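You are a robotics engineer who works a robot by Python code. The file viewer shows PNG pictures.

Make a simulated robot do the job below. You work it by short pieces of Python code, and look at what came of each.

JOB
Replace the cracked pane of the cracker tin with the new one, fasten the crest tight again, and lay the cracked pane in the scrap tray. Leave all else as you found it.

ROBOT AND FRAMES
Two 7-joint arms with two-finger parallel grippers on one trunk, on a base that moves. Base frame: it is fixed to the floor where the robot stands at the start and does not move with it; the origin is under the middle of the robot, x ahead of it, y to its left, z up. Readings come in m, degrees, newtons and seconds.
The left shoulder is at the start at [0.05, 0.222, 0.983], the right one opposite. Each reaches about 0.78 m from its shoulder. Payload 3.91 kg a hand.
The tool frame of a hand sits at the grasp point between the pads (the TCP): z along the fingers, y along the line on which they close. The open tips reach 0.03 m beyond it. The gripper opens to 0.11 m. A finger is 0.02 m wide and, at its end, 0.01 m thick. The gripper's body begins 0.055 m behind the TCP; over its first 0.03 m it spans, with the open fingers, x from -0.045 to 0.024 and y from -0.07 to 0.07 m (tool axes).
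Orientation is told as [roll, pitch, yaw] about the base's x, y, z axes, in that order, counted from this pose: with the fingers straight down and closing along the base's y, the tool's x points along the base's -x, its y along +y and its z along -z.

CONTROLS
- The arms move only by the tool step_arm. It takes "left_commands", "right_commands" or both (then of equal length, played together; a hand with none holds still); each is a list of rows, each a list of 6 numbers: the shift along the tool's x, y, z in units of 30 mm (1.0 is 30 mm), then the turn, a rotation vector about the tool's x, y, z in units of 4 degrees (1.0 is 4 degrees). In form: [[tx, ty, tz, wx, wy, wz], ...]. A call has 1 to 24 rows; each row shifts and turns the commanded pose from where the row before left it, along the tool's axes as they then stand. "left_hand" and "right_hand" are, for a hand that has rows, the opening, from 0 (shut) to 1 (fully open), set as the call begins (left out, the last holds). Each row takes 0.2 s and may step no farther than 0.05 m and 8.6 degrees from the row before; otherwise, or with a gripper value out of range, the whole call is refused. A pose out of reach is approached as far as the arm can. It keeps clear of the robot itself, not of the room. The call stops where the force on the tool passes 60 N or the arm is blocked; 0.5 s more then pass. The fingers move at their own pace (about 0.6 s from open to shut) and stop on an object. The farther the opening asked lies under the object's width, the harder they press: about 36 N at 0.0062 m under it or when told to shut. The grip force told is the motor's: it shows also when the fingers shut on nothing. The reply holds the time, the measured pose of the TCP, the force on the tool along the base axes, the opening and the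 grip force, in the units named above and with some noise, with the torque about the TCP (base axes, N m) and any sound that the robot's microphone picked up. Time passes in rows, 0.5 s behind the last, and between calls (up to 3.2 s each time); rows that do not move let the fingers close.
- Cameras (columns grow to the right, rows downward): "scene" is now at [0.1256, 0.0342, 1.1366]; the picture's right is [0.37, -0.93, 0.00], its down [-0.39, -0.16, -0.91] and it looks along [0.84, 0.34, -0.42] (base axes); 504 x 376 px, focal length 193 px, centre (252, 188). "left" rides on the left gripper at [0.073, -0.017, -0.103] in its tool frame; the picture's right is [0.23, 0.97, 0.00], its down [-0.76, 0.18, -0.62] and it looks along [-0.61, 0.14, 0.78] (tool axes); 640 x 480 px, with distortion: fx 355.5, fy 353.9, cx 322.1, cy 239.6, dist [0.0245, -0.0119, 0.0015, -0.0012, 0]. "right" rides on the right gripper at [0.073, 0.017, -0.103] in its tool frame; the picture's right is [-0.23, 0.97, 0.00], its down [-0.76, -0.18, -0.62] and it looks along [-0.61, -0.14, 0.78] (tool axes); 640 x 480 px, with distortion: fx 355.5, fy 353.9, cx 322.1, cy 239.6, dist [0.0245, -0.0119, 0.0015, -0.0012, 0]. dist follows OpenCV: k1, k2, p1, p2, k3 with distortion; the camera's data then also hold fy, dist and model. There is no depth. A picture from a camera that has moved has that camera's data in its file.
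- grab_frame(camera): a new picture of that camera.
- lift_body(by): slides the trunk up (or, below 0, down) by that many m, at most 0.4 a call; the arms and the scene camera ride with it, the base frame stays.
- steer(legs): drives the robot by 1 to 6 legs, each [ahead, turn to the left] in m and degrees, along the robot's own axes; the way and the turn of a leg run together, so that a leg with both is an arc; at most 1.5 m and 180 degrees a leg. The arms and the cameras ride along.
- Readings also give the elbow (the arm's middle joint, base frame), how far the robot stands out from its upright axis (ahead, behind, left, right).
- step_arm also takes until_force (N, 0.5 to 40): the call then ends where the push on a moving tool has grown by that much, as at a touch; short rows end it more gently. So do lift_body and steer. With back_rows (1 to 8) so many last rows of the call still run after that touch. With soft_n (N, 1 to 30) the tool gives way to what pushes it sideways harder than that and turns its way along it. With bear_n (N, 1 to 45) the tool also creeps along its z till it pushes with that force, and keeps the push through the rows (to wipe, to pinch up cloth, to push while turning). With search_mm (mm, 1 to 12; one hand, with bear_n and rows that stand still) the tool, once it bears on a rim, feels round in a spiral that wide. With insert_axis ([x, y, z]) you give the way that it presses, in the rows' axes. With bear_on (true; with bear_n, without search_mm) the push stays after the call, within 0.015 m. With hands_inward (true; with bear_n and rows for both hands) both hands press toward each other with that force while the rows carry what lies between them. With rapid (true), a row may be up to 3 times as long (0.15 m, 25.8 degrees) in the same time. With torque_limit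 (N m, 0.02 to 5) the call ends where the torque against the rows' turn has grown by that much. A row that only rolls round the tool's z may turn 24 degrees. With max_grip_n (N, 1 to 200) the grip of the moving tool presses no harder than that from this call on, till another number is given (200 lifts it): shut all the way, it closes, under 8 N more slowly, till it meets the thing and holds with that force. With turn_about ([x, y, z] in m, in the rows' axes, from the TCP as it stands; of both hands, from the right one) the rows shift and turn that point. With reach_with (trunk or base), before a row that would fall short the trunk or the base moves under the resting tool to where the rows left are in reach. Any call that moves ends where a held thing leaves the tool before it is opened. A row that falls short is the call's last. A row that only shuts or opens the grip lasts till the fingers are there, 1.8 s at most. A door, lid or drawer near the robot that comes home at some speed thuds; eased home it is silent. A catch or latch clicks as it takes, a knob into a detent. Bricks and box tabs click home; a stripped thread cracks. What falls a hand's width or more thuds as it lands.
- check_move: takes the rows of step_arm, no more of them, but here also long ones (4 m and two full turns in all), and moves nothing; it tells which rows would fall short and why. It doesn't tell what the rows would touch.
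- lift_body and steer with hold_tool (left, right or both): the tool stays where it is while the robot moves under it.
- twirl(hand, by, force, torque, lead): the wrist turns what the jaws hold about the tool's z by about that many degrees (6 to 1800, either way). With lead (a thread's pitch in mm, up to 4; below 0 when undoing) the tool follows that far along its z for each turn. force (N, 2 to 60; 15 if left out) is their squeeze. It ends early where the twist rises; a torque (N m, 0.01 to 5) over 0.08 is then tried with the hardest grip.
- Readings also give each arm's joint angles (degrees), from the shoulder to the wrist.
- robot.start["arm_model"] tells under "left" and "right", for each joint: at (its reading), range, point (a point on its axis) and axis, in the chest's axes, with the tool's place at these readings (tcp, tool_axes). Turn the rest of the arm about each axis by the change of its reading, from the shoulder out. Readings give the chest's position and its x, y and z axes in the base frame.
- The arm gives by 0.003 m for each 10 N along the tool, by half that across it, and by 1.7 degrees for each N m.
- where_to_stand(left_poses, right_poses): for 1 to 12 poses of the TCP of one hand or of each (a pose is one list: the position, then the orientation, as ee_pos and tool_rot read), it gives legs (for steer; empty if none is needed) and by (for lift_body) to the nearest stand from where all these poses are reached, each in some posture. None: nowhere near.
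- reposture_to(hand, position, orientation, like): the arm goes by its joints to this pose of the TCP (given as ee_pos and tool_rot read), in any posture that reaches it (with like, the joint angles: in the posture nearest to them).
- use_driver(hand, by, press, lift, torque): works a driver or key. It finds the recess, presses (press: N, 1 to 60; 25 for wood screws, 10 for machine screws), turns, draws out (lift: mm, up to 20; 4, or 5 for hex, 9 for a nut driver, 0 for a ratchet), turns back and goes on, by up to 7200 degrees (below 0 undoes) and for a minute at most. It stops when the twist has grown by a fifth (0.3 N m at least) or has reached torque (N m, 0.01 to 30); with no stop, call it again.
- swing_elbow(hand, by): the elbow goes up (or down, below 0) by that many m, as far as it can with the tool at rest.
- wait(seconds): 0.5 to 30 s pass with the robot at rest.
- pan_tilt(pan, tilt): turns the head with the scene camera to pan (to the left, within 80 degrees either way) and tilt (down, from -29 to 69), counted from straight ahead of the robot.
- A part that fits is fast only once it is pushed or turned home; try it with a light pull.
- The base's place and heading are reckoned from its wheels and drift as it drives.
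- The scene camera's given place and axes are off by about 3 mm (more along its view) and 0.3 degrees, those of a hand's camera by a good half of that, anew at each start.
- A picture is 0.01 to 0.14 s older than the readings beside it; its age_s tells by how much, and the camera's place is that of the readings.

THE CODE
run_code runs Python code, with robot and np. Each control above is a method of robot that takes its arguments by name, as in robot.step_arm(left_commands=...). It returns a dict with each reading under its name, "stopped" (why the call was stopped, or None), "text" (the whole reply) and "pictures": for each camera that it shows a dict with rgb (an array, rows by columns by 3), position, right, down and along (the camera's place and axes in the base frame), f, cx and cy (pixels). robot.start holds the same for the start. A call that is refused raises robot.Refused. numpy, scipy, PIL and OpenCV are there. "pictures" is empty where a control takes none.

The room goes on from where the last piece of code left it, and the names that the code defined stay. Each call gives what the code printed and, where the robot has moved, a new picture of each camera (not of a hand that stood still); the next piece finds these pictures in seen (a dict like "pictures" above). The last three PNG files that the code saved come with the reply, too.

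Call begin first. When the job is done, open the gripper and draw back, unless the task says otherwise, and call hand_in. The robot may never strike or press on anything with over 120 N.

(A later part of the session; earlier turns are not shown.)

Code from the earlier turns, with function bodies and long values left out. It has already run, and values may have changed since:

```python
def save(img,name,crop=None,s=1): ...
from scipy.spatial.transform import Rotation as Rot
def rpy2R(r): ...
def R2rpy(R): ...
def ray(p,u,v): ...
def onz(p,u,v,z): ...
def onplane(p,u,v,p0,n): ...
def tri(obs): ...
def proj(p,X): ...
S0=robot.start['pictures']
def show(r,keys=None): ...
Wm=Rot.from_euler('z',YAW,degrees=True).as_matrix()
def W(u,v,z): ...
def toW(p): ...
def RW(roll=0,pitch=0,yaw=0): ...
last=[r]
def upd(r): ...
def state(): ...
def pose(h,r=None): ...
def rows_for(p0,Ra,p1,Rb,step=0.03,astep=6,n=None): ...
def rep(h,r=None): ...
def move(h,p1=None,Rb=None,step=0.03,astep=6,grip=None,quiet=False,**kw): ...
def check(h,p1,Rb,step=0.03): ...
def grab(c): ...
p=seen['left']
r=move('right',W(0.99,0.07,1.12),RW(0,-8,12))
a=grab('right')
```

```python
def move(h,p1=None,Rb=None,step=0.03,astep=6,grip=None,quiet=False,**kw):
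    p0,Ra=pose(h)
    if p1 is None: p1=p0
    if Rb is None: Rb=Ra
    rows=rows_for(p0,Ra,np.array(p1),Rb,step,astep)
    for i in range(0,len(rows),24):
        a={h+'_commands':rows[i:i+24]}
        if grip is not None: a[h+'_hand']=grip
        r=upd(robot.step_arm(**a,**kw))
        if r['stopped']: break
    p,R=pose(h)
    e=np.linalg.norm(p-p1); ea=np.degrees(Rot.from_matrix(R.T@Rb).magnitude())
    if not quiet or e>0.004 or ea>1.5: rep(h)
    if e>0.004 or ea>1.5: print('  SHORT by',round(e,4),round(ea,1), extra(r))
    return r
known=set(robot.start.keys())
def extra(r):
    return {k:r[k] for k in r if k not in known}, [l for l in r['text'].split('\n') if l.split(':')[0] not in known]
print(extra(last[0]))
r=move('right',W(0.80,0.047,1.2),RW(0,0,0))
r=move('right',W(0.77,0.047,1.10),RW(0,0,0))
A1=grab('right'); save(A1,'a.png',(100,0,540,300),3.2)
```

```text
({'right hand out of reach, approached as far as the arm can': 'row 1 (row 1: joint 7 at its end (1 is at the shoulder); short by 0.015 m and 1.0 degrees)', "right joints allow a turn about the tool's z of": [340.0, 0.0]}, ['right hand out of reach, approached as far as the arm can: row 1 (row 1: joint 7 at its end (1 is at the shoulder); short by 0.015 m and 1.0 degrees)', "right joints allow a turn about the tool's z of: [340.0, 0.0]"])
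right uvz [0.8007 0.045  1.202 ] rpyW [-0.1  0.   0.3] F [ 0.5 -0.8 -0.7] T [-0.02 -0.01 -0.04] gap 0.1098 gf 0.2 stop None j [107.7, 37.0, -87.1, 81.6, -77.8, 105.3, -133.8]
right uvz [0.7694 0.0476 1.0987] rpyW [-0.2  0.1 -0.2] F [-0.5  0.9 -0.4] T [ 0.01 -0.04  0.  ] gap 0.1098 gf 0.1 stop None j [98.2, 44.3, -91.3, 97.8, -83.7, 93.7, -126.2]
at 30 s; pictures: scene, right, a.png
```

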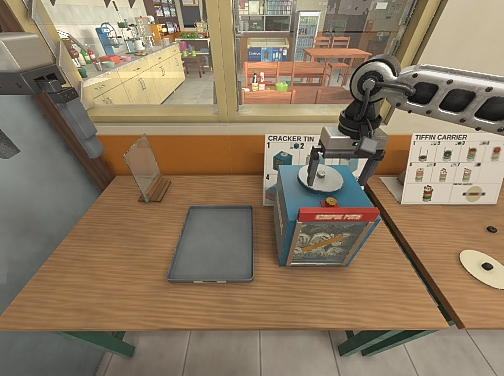

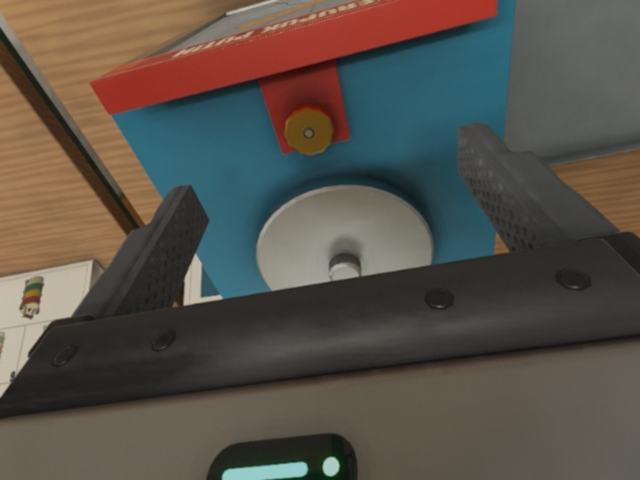

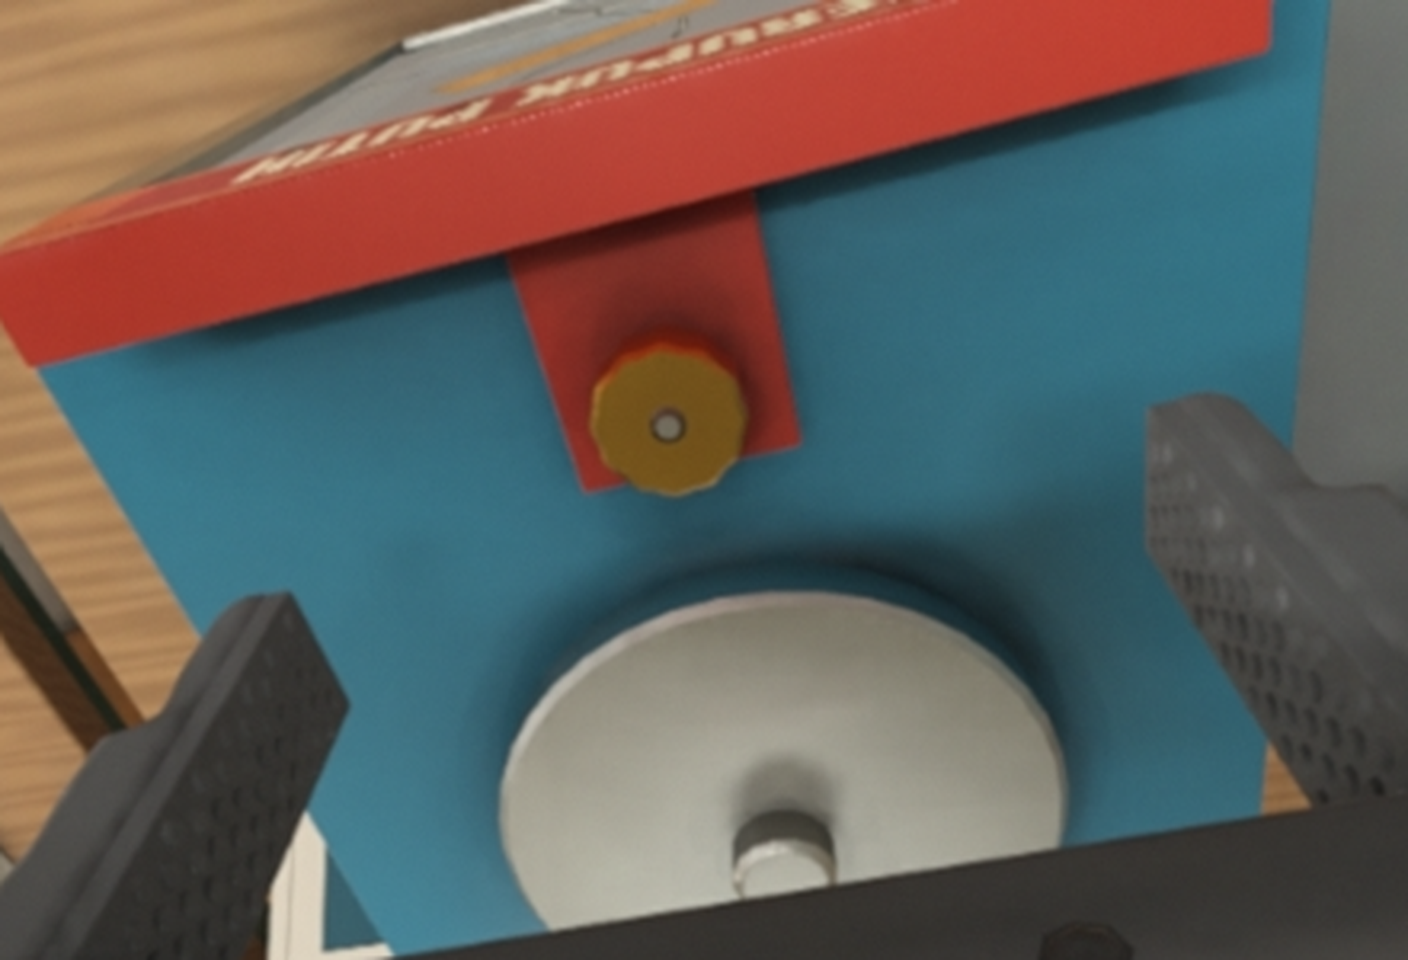

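```python
r=move('right',W(0.77,0.047,1.09),RW(0,0,-90))
A2=grab('right'); save(A2,'a.png',(100,0,540,300),3.2)
r=move('right',W(0.76,0.047,1.09),RW(0,0,-179))
A3=grab('right'); save(A3,'b.png',(100,0,540,300),3.2)
```

```text
right uvz [0.7698 0.0473 1.0889] rpyW [ -0.1   0.2 -90. ] F [ 0.4  0.7 -0.1] T [ 0.05  0.02 -0.04] gap 0.1098 gf 0.1 stop None j [99.5, 44.4, -95.1, 97.9, -82.8, 90.6, -36.9]
right uvz [0.7612 0.047  1.0914] rpyW [  -0.2   -0.2 -179.2] F [ 0.1 -0.8 -0.5] T [ 0.01  0.05 -0.01] gap 0.1098 gf 0.0 stop None j [103.4, 45.2, -98.5, 100.1, -80.3, 89.4, 53.2]
at 37 s; pictures: scene, right, a.png, b.png
```

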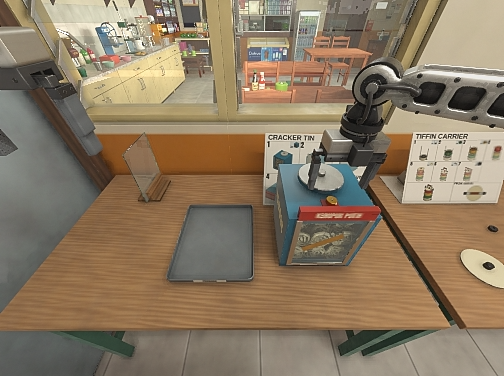

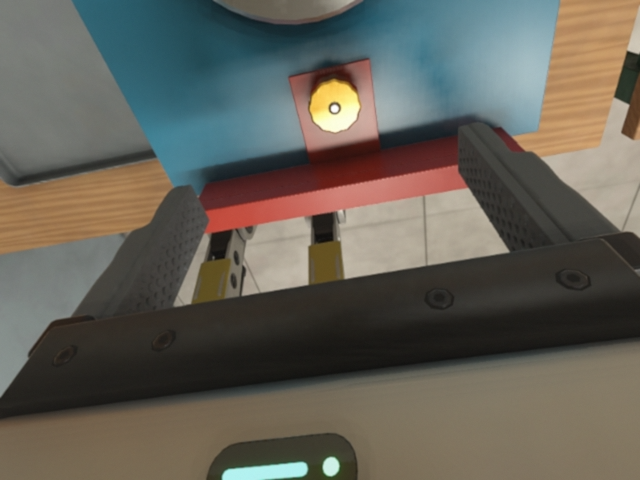

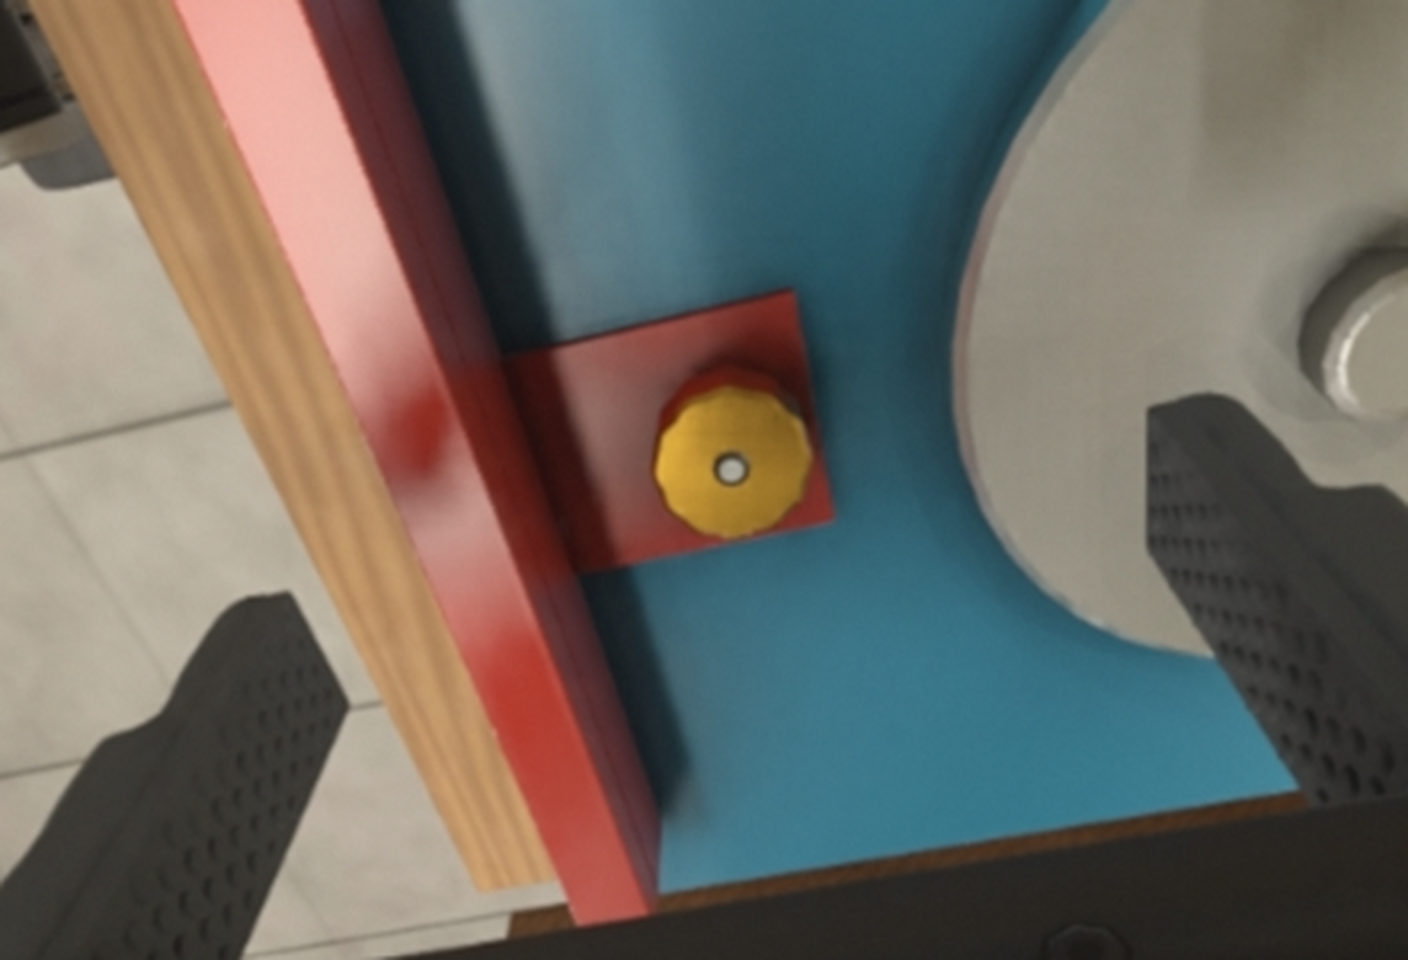

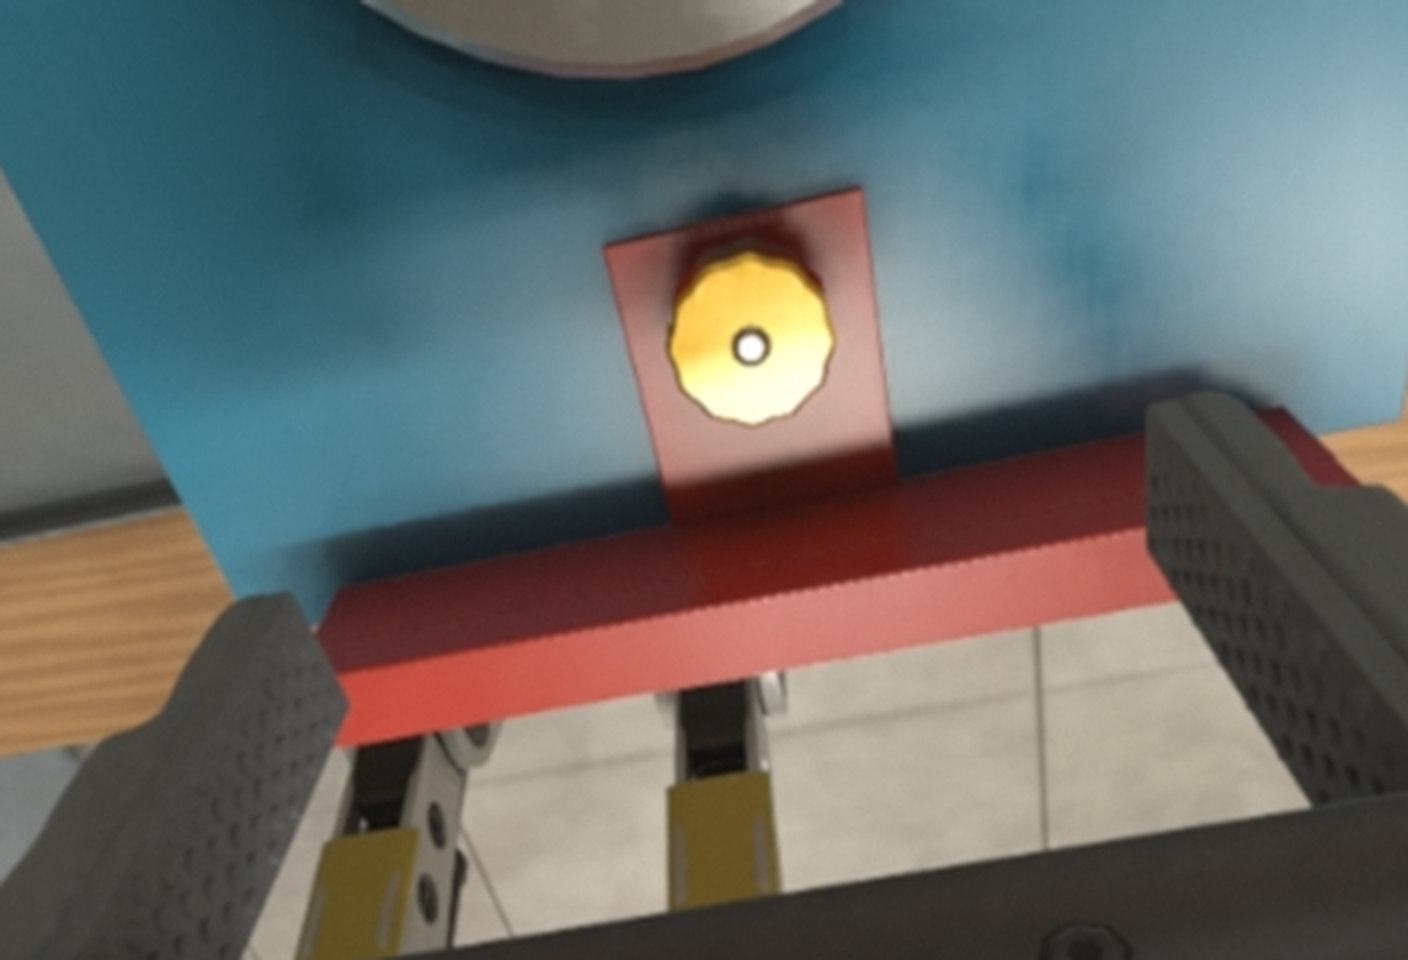

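```python
def cp(x,y,x0=100,y0=0,s=3.2): return (x0+(x+0.5)/s-0.5,y0+(y+0.5)/s-0.5)
def T(name,*obs):
    X,e=tri([(p,*uv) for p,uv in obs]); print(name,toW(X),e); return X
stud=T('stud',(A1,cp(668,426)),(A2,cp(731,469)),(A3,cp(750,346)))
T('nutc',(A1,cp(668,419)),(A2,cp(733,462)),(A3,cp(751,338)))
t1=T('tab L',(A1,cp(801,443)),(A2,cp(794,291)),(A3,cp(606,246)))
t2=T('tab R',(A1,cp(587,491)),(A2,cp(834,519)),(A3,cp(862,188)))
T('tab root L',(A2,cp(503,357)),(A3,cp(672,524)))
T('tab root R',(A2,cp(582,574)),(A3,cp(898,480)))
def Z(name,p,uv,z): X=toW(onz(p,*uv,z)); print(name,X); return X
for z in (1.025,1.03,1.035):
    print(z)
    Z('crest back R',A1,cp(30,367),z);Z('crest back L',A1,cp(1270,48),z);Z('A1 front',A1,cp(0,258),z);Z('A1 front',A1,cp(940,5),z)
    Z('A3 back',A3,cp(350,672),z);Z('A3 back',A3,cp(1140,527),z);Z('A3 front',A3,cp(340,746),z);Z('A3 front',A3,cp(1170,602),z)
    Z('A2 back',A2,cp(300,0),z);Z('A2 front',A2,cp(175,0),z);Z('A2 back',A2,cp(650,910),z);Z('A2 front',A2,cp(578,922),z)
```

```text
stud [0.7714 0.0392 1.0025] [0.0004, 0.0006, 0.0004]
nutc [0.7716 0.039  0.9989] [0.0003, 0.0004, 0.0003]
tab L [0.7876 0.0612 0.9845] [0.0005, 0.0005, 0.0006]
tab R [0.7874 0.017  0.9851] [0.0005, 0.0004, 0.0006]
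tab root L [0.7337 0.0619 0.9837] [0.0001, 0.0001]
tab root R [0.7345 0.0165 0.985 ] [0.0003, 0.0003]
1.025
crest back R [ 0.732  -0.0507  1.025 ]
crest back L [0.7323 0.1319 1.025 ]
A1 front [ 0.717  -0.0455  1.025 ]
A1 front [0.7175 0.0905 1.025 ]
A3 back [0.7375 0.1188 1.025 ]
A3 back [ 0.7369 -0.0183  1.025 ]
A3 front [0.7223 0.1274 1.025 ]
A3 front [ 0.7214 -0.0235  1.025 ]
A2 back [0.7346 0.12   1.025 ]
A2 front [0.7198 0.1233 1.025 ]
A2 back [ 0.7352 -0.0423  1.025 ]
A2 front [ 0.7195 -0.0424  1.025 ]
1.03
crest back R [ 0.731  -0.0474  1.03  ]
crest back L [0.7313 0.13   1.03  ]
A1 front [ 0.7164 -0.0423  1.03  ]
A1 front [0.7169 0.0898 1.03  ]
A3 back [0.7404 0.1162 1.03  ]
A3 back [ 0.7398 -0.0168  1.03  ]
A3 front [0.7256 0.1246 1.03  ]
A3 front [ 0.7248 -0.0219  1.03  ]
A2 back [0.7362 0.12   1.03  ]
A2 front [0.7218 0.1233 1.03  ]
A2 back [ 0.7368 -0.0375  1.03  ]
A2 front [ 0.7215 -0.0375  1.03  ]
1.035
crest back R [ 0.73   -0.0441  1.035 ]
crest back L [0.7303 0.1281 1.035 ]
A1 front [ 0.7159 -0.0392  1.035 ]
A1 front [0.7164 0.0891 1.035 ]
A3 back [0.7433 0.1136 1.035 ]
A3 back [ 0.7427 -0.0154  1.035 ]
A3 front [0.7289 0.1218 1.035 ]
A3 front [ 0.7281 -0.0202  1.035 ]
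A2 back [0.7377 0.1201 1.035 ]
A2 front [0.7238 0.1232 1.035 ]
A2 back [ 0.7383 -0.0326  1.035 ]
A2 front [ 0.7235 -0.0327  1.035 ]
at 37 s; pictures: none, as the robot has not moved
```

```python
CAM={}
for h,pic in (('left',S0['left']),('right',S0['right'])):
    p,R=pose(h,robot.start)
    CAM[h]=(R.T@(pic['position']-p), R.T@np.stack([pic['right'],pic['down'],pic['along']],1))
    print(h,CAM[h])
def lookpose(h,cam,target,xdir,px=(322,110)):
    # tool pose with camera at cam (W coords), target at pixel px, tool x roughly along xdir (W)
    t,C=CAM[h]
    d=C@np.array([(px[0]-322.1)/355.5,(px[1]-239.6)/353.9,1]); d/=np.linalg.norm(d)
    dw=np.array(target,float)-np.array(cam,float); dw/=np.linalg.norm(dw)
    def fr(a,b):
        b=b-a*(a@b); b/=np.linalg.norm(b); return np.stack([a,b,np.cross(a,b)],1)
    R=Wm@fr(dw,np.array(xdir,float))@fr(d,np.array([1.,0,0])).T
    return W(*cam)-R@t,R
r=move('right',W(0.72,-0.08,1.2),RW(0,0,-120))
p,R=lookpose('left',(0.725,0.33,1.02),(0.74,0.04,1.0),(0,0,-1))
print(toW(p),R2rpy(Wm.T@R))
c=check('left',p,R)
p2,R2=lookpose('left',(0.725,0.33,1.02),(0.74,0.04,1.0),(-1,0,0))
print(toW(p2),R2rpy(Wm.T@R2))
c=check('left',p2,R2)
```

```text
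left (array([ 0.0732, -0.0154, -0.1045]), array([[ 0.2272, -0.7612, -0.6073],
       [ 0.9738,  0.178 ,  0.1413],
       [ 0.0005, -0.6236,  0.7818]]))
right (array([ 0.0738,  0.0173, -0.1023]), array([[-0.2294, -0.7603, -0.6077],
       [ 0.9734, -0.1802, -0.1418],
       [-0.0017, -0.6241,  0.7814]]))
right uvz [ 0.719  -0.0794  1.2011] rpyW [   0.1    0.2 -119.7] F [ 0.1 -1.1 -0.3] T [0.01 0.01 0.  ] gap 0.1098 gf 0.0 stop None j [112.9, 63.8, -89.5, 100.4, -75.8, 108.4, -21.6]
[0.739  0.2055 1.0486] [ -4.2965 -68.0854 -87.0391]
left hand would fall short: row 16, 17, 18, 19 (row 16: joint 1, 5 at its end (1 is at the shoulder); short by 0.009 m and 3.0 degrees; another posture of the arm reaches the last pose; with reach_with the robot looks for a place from which the rows are in reach)
[0.7684 0.2101 1.0042] [-90.4857   1.0217 -14.9867]
left hand would fall short: row 10, 11, 12, 13, 14, 15, 16 (row 10: joint 1, 5 at its end (1 is at the shoulder); short by 0.007 m and 2.0 degrees; another posture of the arm reaches the last pose; with reach_with the robot looks for a place from which the rows are in reach)
at 39 s; pictures: scene, right
```

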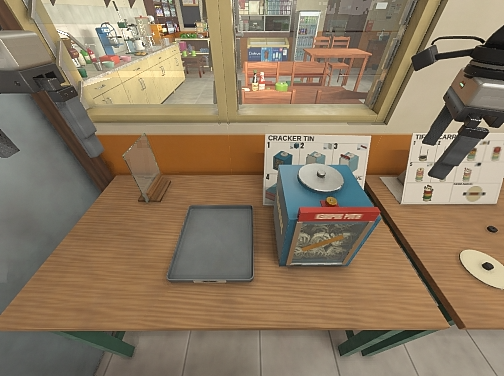

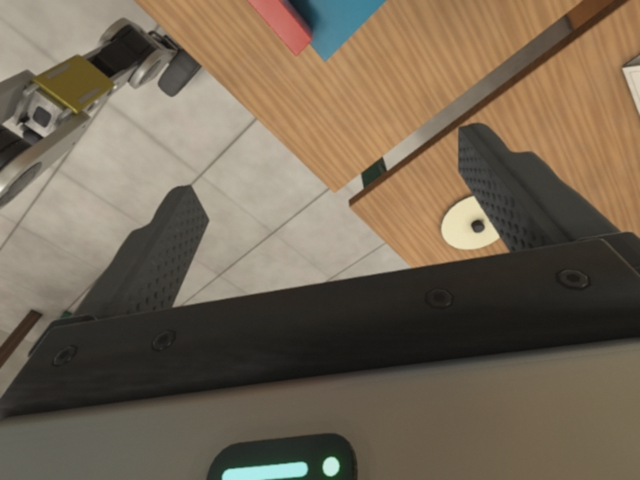

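```python
from scipy.optimize import least_squares
AM=robot.start['arm_model']
def fk(h,q,full=False):
    m=AM[h]; R=np.eye(3); t=np.zeros(3); pts=[]
    for i in range(7):
        a=np.array(m['axis'][i],float); a/=np.linalg.norm(a); P=np.array(m['point'][i])
        pts.append(R@P+t)
        Ri=Rot.from_rotvec(a*np.radians(q[i]-m['at'][i])).as_matrix()
        t=R@(P-Ri@P)+t; R=R@Ri
    p=R@np.array(m['tcp'])+t; Rt=R@np.array(m['tool_axes']).T
    return (p,Rt,pts) if full else (p,Rt)
def chest(r=None):
    r=r or last[0]
    return np.array(r['chest position']),np.array(r['chest axes']).T
def fkb(h,q,ch=None):
    c,Rc=ch or chest(); p,R=fk(h,q); return c+Rc@p,Rc@R
def ik(h,p,R,q0,ch=None,wreg=0.002):
    c,Rc=ch or chest(); pl=Rc.T@(p-c); Rl=Rc.T@R
    rg=np.array(AM[h]['range']); lo=rg[:,0]+3; hi=rg[:,1]-3
    q0=np.clip(np.array(q0,float),lo+.1,hi-.1)
    def f(q):
        a,B=fk(h,q)
        return np.r_[(a-pl)*100,Rot.from_matrix(B.T@Rl).as_rotvec()*20,(q-q0)*wreg]
    s=least_squares(f,q0,bounds=(lo,hi))
    return s.x,np.linalg.norm(s.fun[:3])/100,np.degrees(np.linalg.norm(s.fun[3:6])/20)
def iks(h,p,R,n=25,ch=None):
    rg=np.array(AM[h]['range']); out=[]
    rng=np.random.default_rng(0)
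    c,Rc=ch or chest()
    for i in range(n):
        q0=rg[:,0]+(rg[:,1]-rg[:,0])*(0.15+0.7*rng.random(7))
        q,e,ea=ik(h,p,R,q0,ch)
        if e<0.002 and ea<1:
            out.append((np.min(np.minimum(q-rg[:,0],rg[:,1]-q)),q,toW(c+Rc@fk(h,q,True)[2][3])))
    out.sort(key=lambda x:-x[0])
    for m,q,el in out[:8]: print(round(m),q.round(0),'elbow',el.round(2))
    return out
for h in('left','right'):
    a,B=fkb(h,last[0][h+'_joint angles']); print(a,last[0][h+'_ee_pos'],R2rpy(B),last[0][h+'_tool_rot'])
print('view A'); o=iks('left',p,R)
print('view B'); o=iks('left',p2,R2)
L=[];Cc=[];Ch=[]
for i in range(6):
    g=robot.grab_frame(camera='right'); L.append(g.get('right_ee_pos')); Cc.append(g['pictures']['right']['position']); Ch.append(g.get('chest position'))
print(L);print(np.array(Cc));print(Ch)
```

```text
[0.5356 0.6457 1.2478] [0.5359, 0.6465, 1.2485] [-0.0804  0.286  12.2115] [0.0, 0.2, 12.2]
[0.7201 0.0711 1.1993] [0.7198, 0.0718, 1.2011] [   0.1542    0.23   -107.5687] [0.1, 0.2, -107.7]
view A
45 [ 79.  36. -97.  99. -36.  28. 108.] elbow [0.61 0.63 1.18]
45 [ 38.  22. -40.  99.  91. -64. -46.] elbow [0.54 0.56 1.02]
44 [ 37.  21. -40.  99.  90. -64. -46.] elbow [0.54 0.56 1.02]
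38 [ 36.  20. -37.  99. -91.  66. 134.] elbow [0.54 0.56 1.01]
37 [  89.   34. -110.   99.  -12.   24.   90.] elbow [0.62 0.62 1.22]
36 [ 31.  13. -29.  99.  82. -75. -47.] elbow [0.53 0.52 0.99]
32 [ 29.   9. -25.  99.  78. -79. -48.] elbow [0.52 0.5  0.99]
29 [ 28.   6. -22.  99.  76. -82. -49.] elbow [0.52 0.49 0.98]
view B
32 [ 37.   9. -32.  64. 115. -81.   4.] elbow [0.55 0.5  1.01]
29 [  77.   20. -117.   64.   22.   65.  143.] elbow [0.64 0.55 1.16]
27 [ 34.   4. -23.  64. 106. -86.   6.] elbow [0.54 0.48 1.  ]
20 [  69.   23. -101.   64.    4.   63.  152.] elbow [0.62 0.56 1.13]
16 [ 32.  -7.  -5.  64.  88. -98.   7.] elbow [0.53 0.43 0.99]
13 [  32.  -10.    2.   64.   82. -102.    7.] elbow [0.53 0.41 1.  ]
11 [  32.  -12.    4.   64.   80. -103.    6.] elbow [0.53 0.41 1.  ]
9 [  32.  -14.    8.   64.   76. -105.    6.] elbow [0.53 0.4  1.  ]
[None, None, None, None, None, None]
[[0.7573 0.1357 1.3034]
 [0.7573 0.1357 1.3034]
 [0.7573 0.1357 1.3034]
 [0.7573 0.1357 1.3034]
 [0.7573 0.1357 1.3034]
 [0.7573 0.1357 1.3034]]
[None, None, None, None, None, None]
at 39 s; pictures: none, as the robot has not moved
```

```python
pa=p+W(-0.02,0.2,0.15)
q,e,ea=ik('left',pa,R,[79,36,-97,99,-36,28,108]); print(q,e,ea)
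r=upd(robot.reposture_to(hand='left',position=[float(x) for x in pa],orientation=[float(x) for x in R2rpy(R)],like=[float(x) for x in q])); rep('left'); print(extra(r))
c=check('left',p,R)
```

```text
[ 92.9702  69.3577 -86.9247 106.0894 -26.4189  59.995  112.0377] 4.237007374475101e-06 0.0005551768340681979
left uvz [0.7188 0.405  1.1988] rpyW [ -4.2 -68.  -87. ] F [0.3 0.  0.1] T [-0.03 -0.   -0.02] gap 0.1098 gf 0.1 stop None j [87.0, 69.2, -80.7, 106.2, -29.1, 60.4, 113.4]
({}, [])
every row is in reach
at 43 s; pictures: scene, left
```

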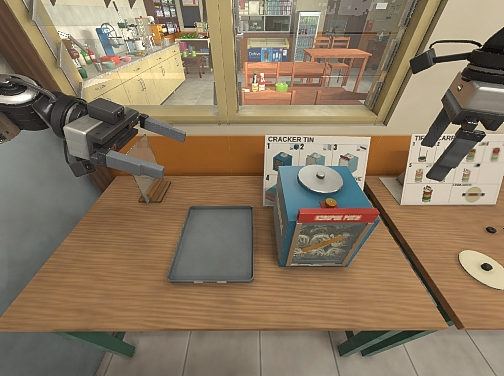

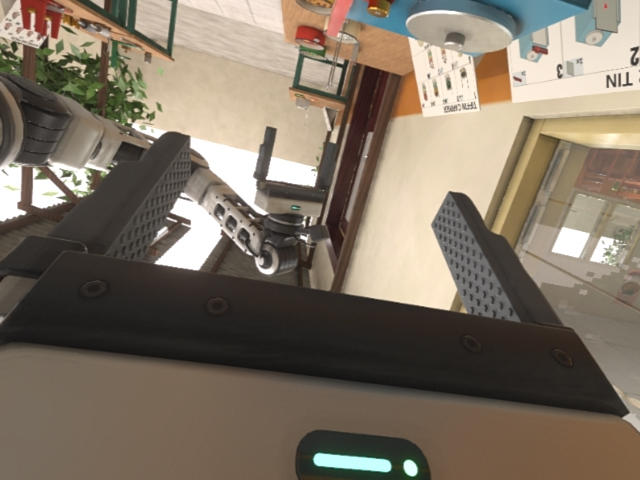

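```python
r=move('left',p,R)
B1=grab('left'); save(B1['rgb'][::-1,::-1],'a.png',(160,260,480,480),4.4)
L=[]
for i in range(6):
    g=state(); L.append(g['left_ee_pos']+g['right_ee_pos']+g['chest position'])
print(np.array(L)); print(np.array(L).std(0))
```

```text
left uvz [0.7388 0.2063 1.048 ] rpyW [ -4.6 -68.2 -86.8] F [ 0.1 -0.2 -1. ] T [-0.03 -0.    0.02] gap 0.1098 gf 0.1 stop None j [74.2, 36.6, -91.1, 99.1, -44.2, 30.1, 114.2]
[[0.6799 0.355  1.0483 0.7216 0.0723 1.2009 0.25   0.3044 1.2344]
 [0.6799 0.3551 1.0484 0.7216 0.0722 1.2009 0.25   0.3044 1.2344]
 [0.68   0.3552 1.0484 0.7216 0.0722 1.2009 0.25   0.3044 1.2344]
 [0.68   0.3552 1.0484 0.7216 0.0722 1.2009 0.25   0.3044 1.2344]
 [0.68   0.3552 1.0484 0.7216 0.0722 1.2009 0.25   0.3044 1.2344]
 [0.6799 0.3551 1.0484 0.7216 0.0722 1.2009 0.25   0.3044 1.2344]]
[0.0001 0.0001 0.     0.     0.     0.     0.     0.     0.    ]
at 49 s; pictures: scene, left, a.png
```

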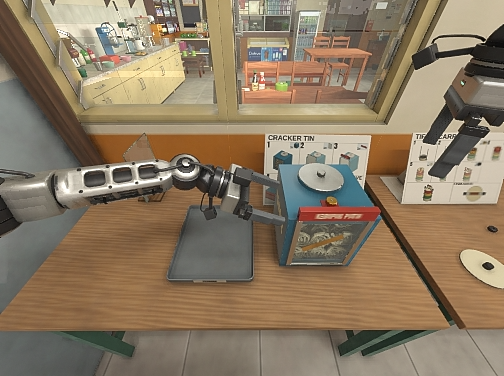

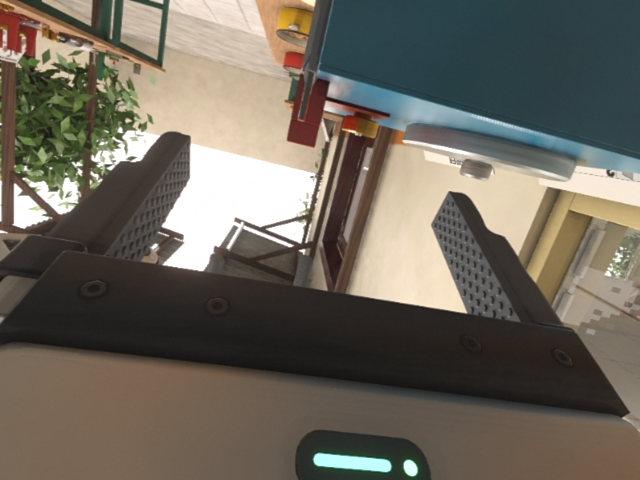

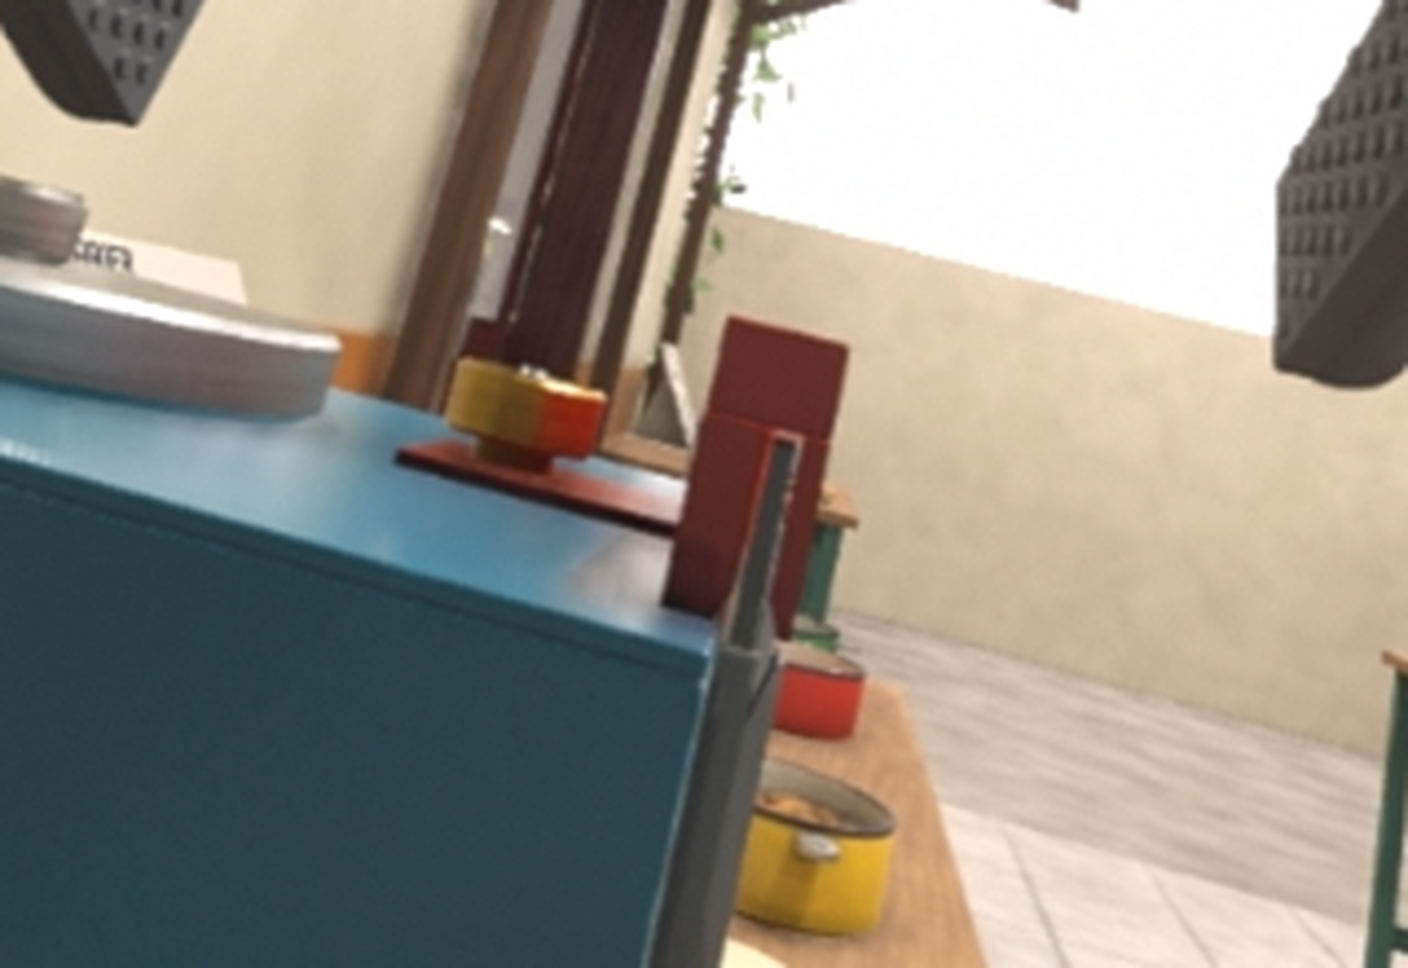

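```python
for h in('left','right'):
    pic=grab(h); p_,R_=pose(h)
    CAM[h]=(R_.T@(pic['position']-p_), R_.T@np.stack([pic['right'],pic['down'],pic['along']],1)); print(CAM[h])
def cpf(x,y,x0,y0,s):
    a,b=cp(x,y,x0,y0,s); return (639-a,479-b)
def V(name,p,uv,v): X=toW(onplane(p,*uv,W(0,v,0),Wm[:,1])); print(name,X); return X
def U(name,p,uv,u): X=toW(onplane(p,*uv,W(u,0,0),Wm[:,0])); print(name,X); return X
f=lambda x,y:cpf(x,y,160,260,4.4)
for n,xy in dict(topback=(729,318),topfront=(850,347),botback=(663,604),botfront=(790,638),slotback=(768,428),slotfront=(806,436),paneb=(778,437),panef=(795,441),railtop=(722,650),railf=(778,655)).items(): V(n,B1,f(*xy),0.134)
V('tin corner',B1,f(713,652),0.152)
for n,xy in dict(nutTB=(457,360),nutTF=(606,395),nutBB=(445,420),nutBF=(595,455),colB=(473,457),colF=(550,470),stud=(533,370)).items(): V(n,B1,f(*xy),0.039)
V('lid edge top',B1,f(340,338),0.039)
```

```text
(array([ 0.0713, -0.0173, -0.105 ]), array([[ 0.2281, -0.7612, -0.6071],
       [ 0.9736,  0.1785,  0.1419],
       [ 0.0003, -0.6235,  0.7819]]))
(array([ 0.0729,  0.0161, -0.1024]), array([[-0.2281, -0.7604, -0.608 ],
       [ 0.9736, -0.1788, -0.1414],
       [-0.0012, -0.6244,  0.7811]]))
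topback [0.7334 0.134  1.0273]
topfront [0.7185 0.134  1.0275]
botback [0.7333 0.134  0.9942]
botfront [0.7184 0.134  0.9944]
slotback [0.7259 0.134  1.016 ]
slotfront [0.7214 0.134  1.0163]
paneb [0.7246 0.134  1.0153]
panef [0.7225 0.134  1.0154]
railtop [0.7256 0.134  0.9912]
railf [0.7193 0.134  0.9923]
tin corner [0.7262 0.152  0.9936]
nutTB [0.7846 0.039  1.0112]
nutTF [0.7567 0.039  1.0119]
nutBB [0.7838 0.039  1.0008]
nutBF [0.756  0.039  1.0016]
colB [0.7771 0.039  0.996 ]
colF [0.7631 0.039  0.9972]
stud [0.7707 0.039  1.0129]
lid edge top [0.8067 0.039  1.0098]
at 49 s; pictures: none, as the robot has not moved
```

```python
pv,Rv=lookpose('left',(0.745,0.385,1.03),(0.765,0.04,1.02),(0,0,-1))
r=move('left',pv,Rv)
NUT=np.array([0.7715,0.039])
r=move('right',W(*NUT,1.15),RW(0,0,-90),grip=0.036/0.11)
r=move('right',W(*NUT,1.07),RW(0,0,-90))
B2=grab('left'); save(B2['rgb'][::-1,::-1],'a.png',(200,240,440,420),5.5)
```

```text
left uvz [0.7621 0.2624 1.0627] rpyW [ -4.7 -70.5 -86.6] F [-0.4 -0.1  0. ] T [ 0.    0.01 -0.01] gap 0.1098 gf 0.1 stop None j [70.9, 43.3, -84.1, 95.7, -37.9, 40.3, 106.1]
right uvz [0.7696 0.039  1.1497] rpyW [ -0.3  -0.4 -90. ] F [ 0.4 -0.4  0. ] T [ 0.04  0.02 -0.01] gap 0.0357 gf 0.1 stop None j [103.8, 44.0, -89.2, 94.9, -79.3, 99.9, -38.3]
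right uvz [0.7731 0.0394 1.0711] rpyW [  0.4   0.  -90.2] F [-0.6  0.2  0.3] T [-0.   -0.02  0.  ] gap 0.0357 gf 0.0 stop None j [96.3, 45.7, -93.7, 98.1, -85.8, 89.8, -37.8]
at 52 s; pictures: scene, right, left, a.png
```

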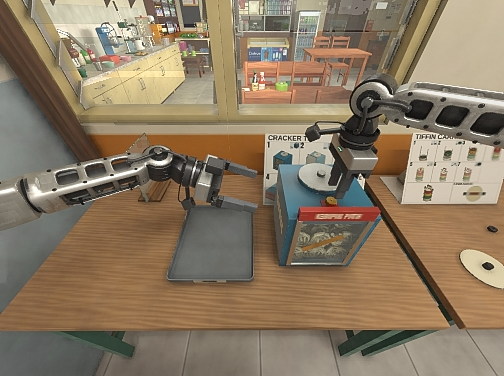

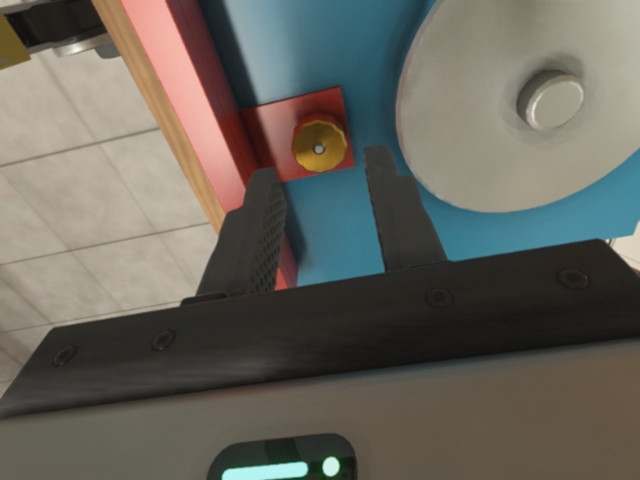

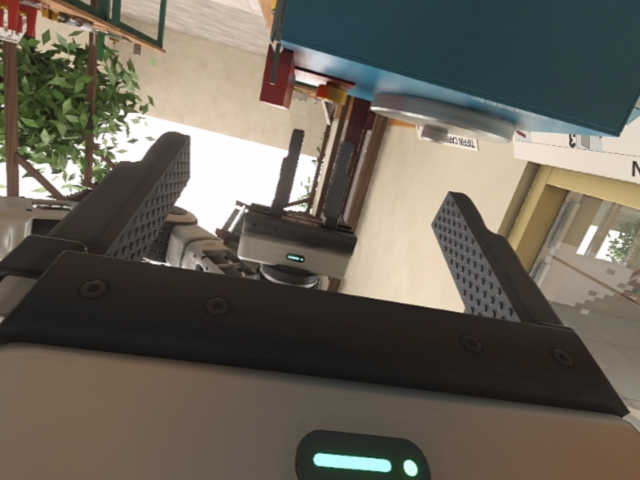

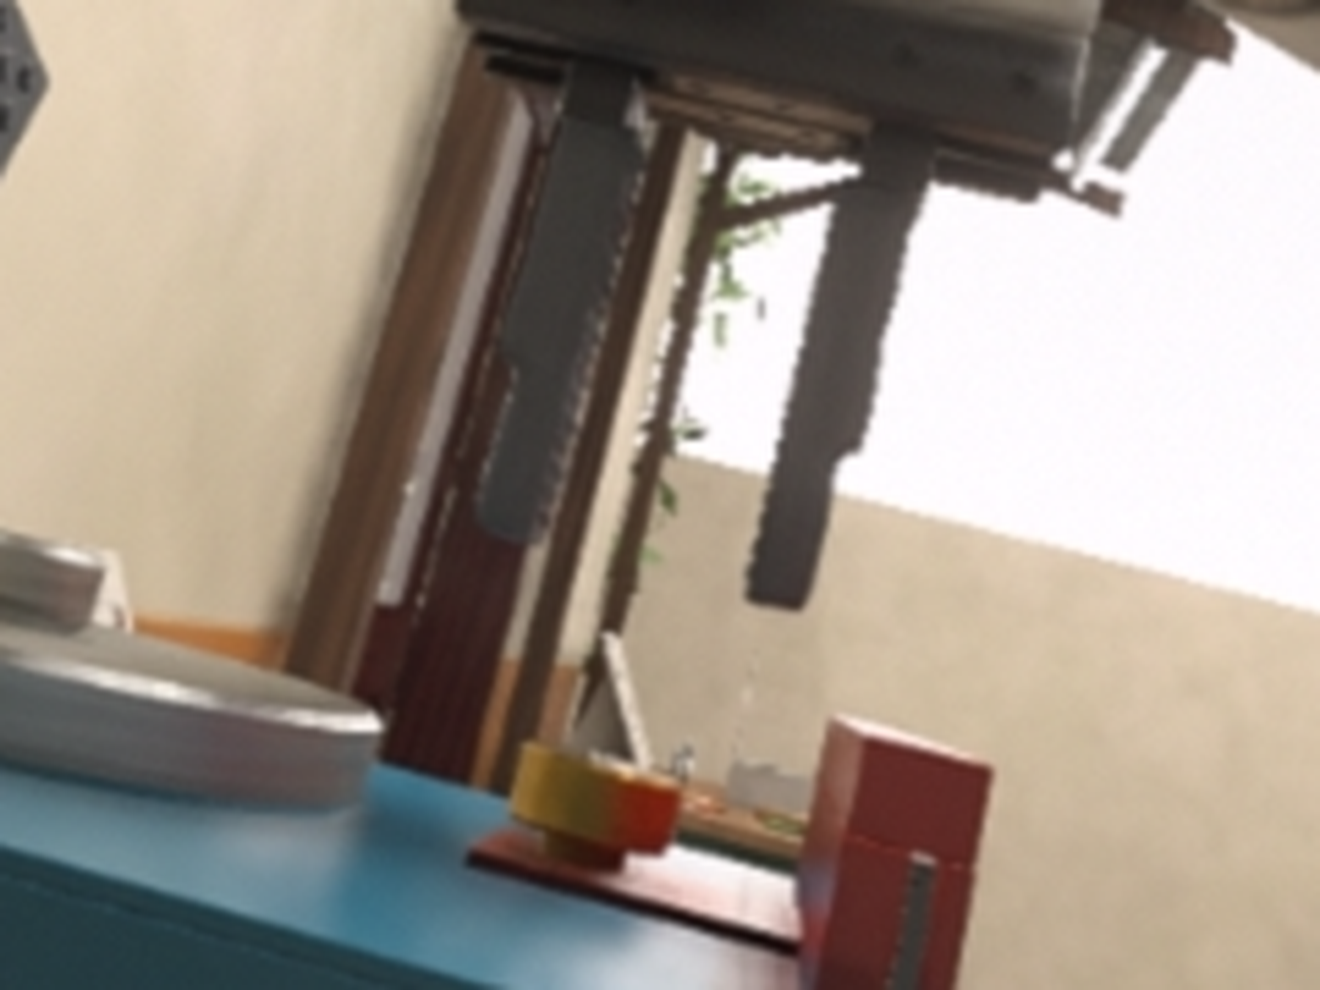

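```python
f=lambda x,y:cpf(x,y,200,240,5.5)
for n,xy in dict(tipF_in=(746,600),tipF_out=(803,609),stepF_thin=(835,462),stepF_thick=(858,450),upF=(912,240),tipB_in=(535,545),tipB_out=(478,522),stepB=(498,350),nutTB=(527,742),nutTF=(684,780),nutBB=(512,812),nutBF=(670,850)).items(): V(n,B2,f(*xy),0.039)
V('cresttop',B2,f(992,769),0.134);V('cresttop',B2,f(866,737),0.134);V('cresttop far',B2,f(836,716),-0.055)
state(); rep('right')
```

```text
tipF_in [0.7536 0.039  1.0423]
tipF_out [0.744  0.039  1.0432]
stepF_thin [0.7439 0.039  1.0682]
stepF_thick [0.7405 0.039  1.0711]
upF [0.7388 0.039  1.1093]
tipB_in [0.7906 0.039  1.0425]
tipB_out [0.8012 0.039  1.0438]
stepB [0.8057 0.039  1.0731]
nutTB [0.7837 0.039  1.0117]
nutTF [0.7571 0.039  1.0124]
nutBB [0.7833 0.039  1.0007]
nutBF [0.7568 0.039  1.0016]
cresttop [0.7193 0.134  1.0275]
cresttop [0.7343 0.134  1.0273]
cresttop far [ 0.7321 -0.055   1.0274]
right uvz [0.7731 0.0394 1.0712] rpyW [  0.5   0.  -90.2] F [-0.5  0.9 -0.6] T [ 0.01 -0.02  0.  ] gap 0.0357 gf 0.0 stop None j [96.3, 45.7, -93.7, 98.2, -85.8, 89.8, -37.7]
at 53 s; pictures: scene
```

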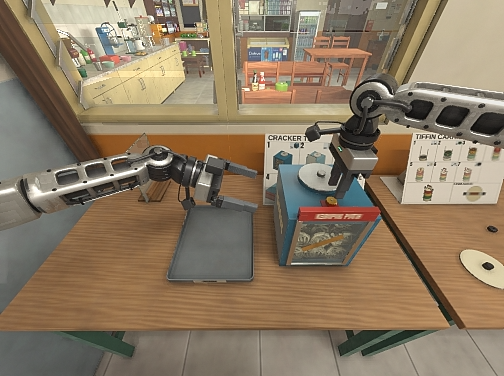

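```python
def fine(h,p,R,n=3,tol=0.0005,atol=0.25,quiet=False):
    for i in range(n):
        p0,Ra=pose(h)
        if np.linalg.norm(p0-p)<tol and np.degrees(Rot.from_matrix(Ra.T@R).magnitude())<atol: break
        rows=rows_for(p0,Ra,p,R,0.01,3)+[[0]*6]
        r=upd(robot.step_arm(**{h+'_commands':rows}))
        if r['stopped']: print('STOP',r['stopped']); break
    if not quiet: rep(h)
r=move('right',W(*NUT,1.048),RW(0,0,-90),step=0.01)
fine('right',W(*NUT,1.048),RW(0,0,-90))
r=move('right',W(*NUT,1.029),RW(0,0,-90),step=0.005,until_force=4)
fine('right',W(*NUT,1.029),RW(0,0,-90))
B3=grab('left'); save(B3['rgb'][::-1,::-1],'a.png',(240,300,400,420),7)
A4=grab('right'); save(A4,'b.png',(220,80,440,240),5)
```

```text
right uvz [0.7716 0.0379 1.0462] rpyW [  0.    0.1 -90.1] F [ 0.3 -0.5 -0.4] T [-0.01  0.    0.03] gap 0.0357 gf 0.1 stop None j [93.9, 45.9, -94.7, 98.4, -87.5, 87.6, -37.7]
right uvz [0.7719 0.0402 1.0487] rpyW [ -0.3  -0.2 -90.1] F [0.4 0.7 0.1] T [-0.02 -0.01  0.02] gap 0.0357 gf 0.1 stop None j [94.0, 45.4, -94.7, 97.8, -87.4, 88.1, -37.8]
right uvz [0.7717 0.0378 1.0275] rpyW [ -0.3  -0.2 -90.1] F [ 0.5 -0.2  0.1] T [-0.02 -0.02  0.  ] gap 0.0357 gf 0.0 stop None j [91.9, 45.3, -95.5, 97.7, -89.1, 86.0, -37.8]
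right uvz [0.7719 0.0386 1.0287] rpyW [ -0.3  -0.3 -90.6] F [-0.5 -0.5  0.2] T [ 0.    0.   -0.03] gap 0.0357 gf 0.2 stop None j [91.8, 45.2, -95.4, 97.7, -89.1, 86.1, -37.3]
at 59 s; pictures: scene, right, a.png, b.png
```

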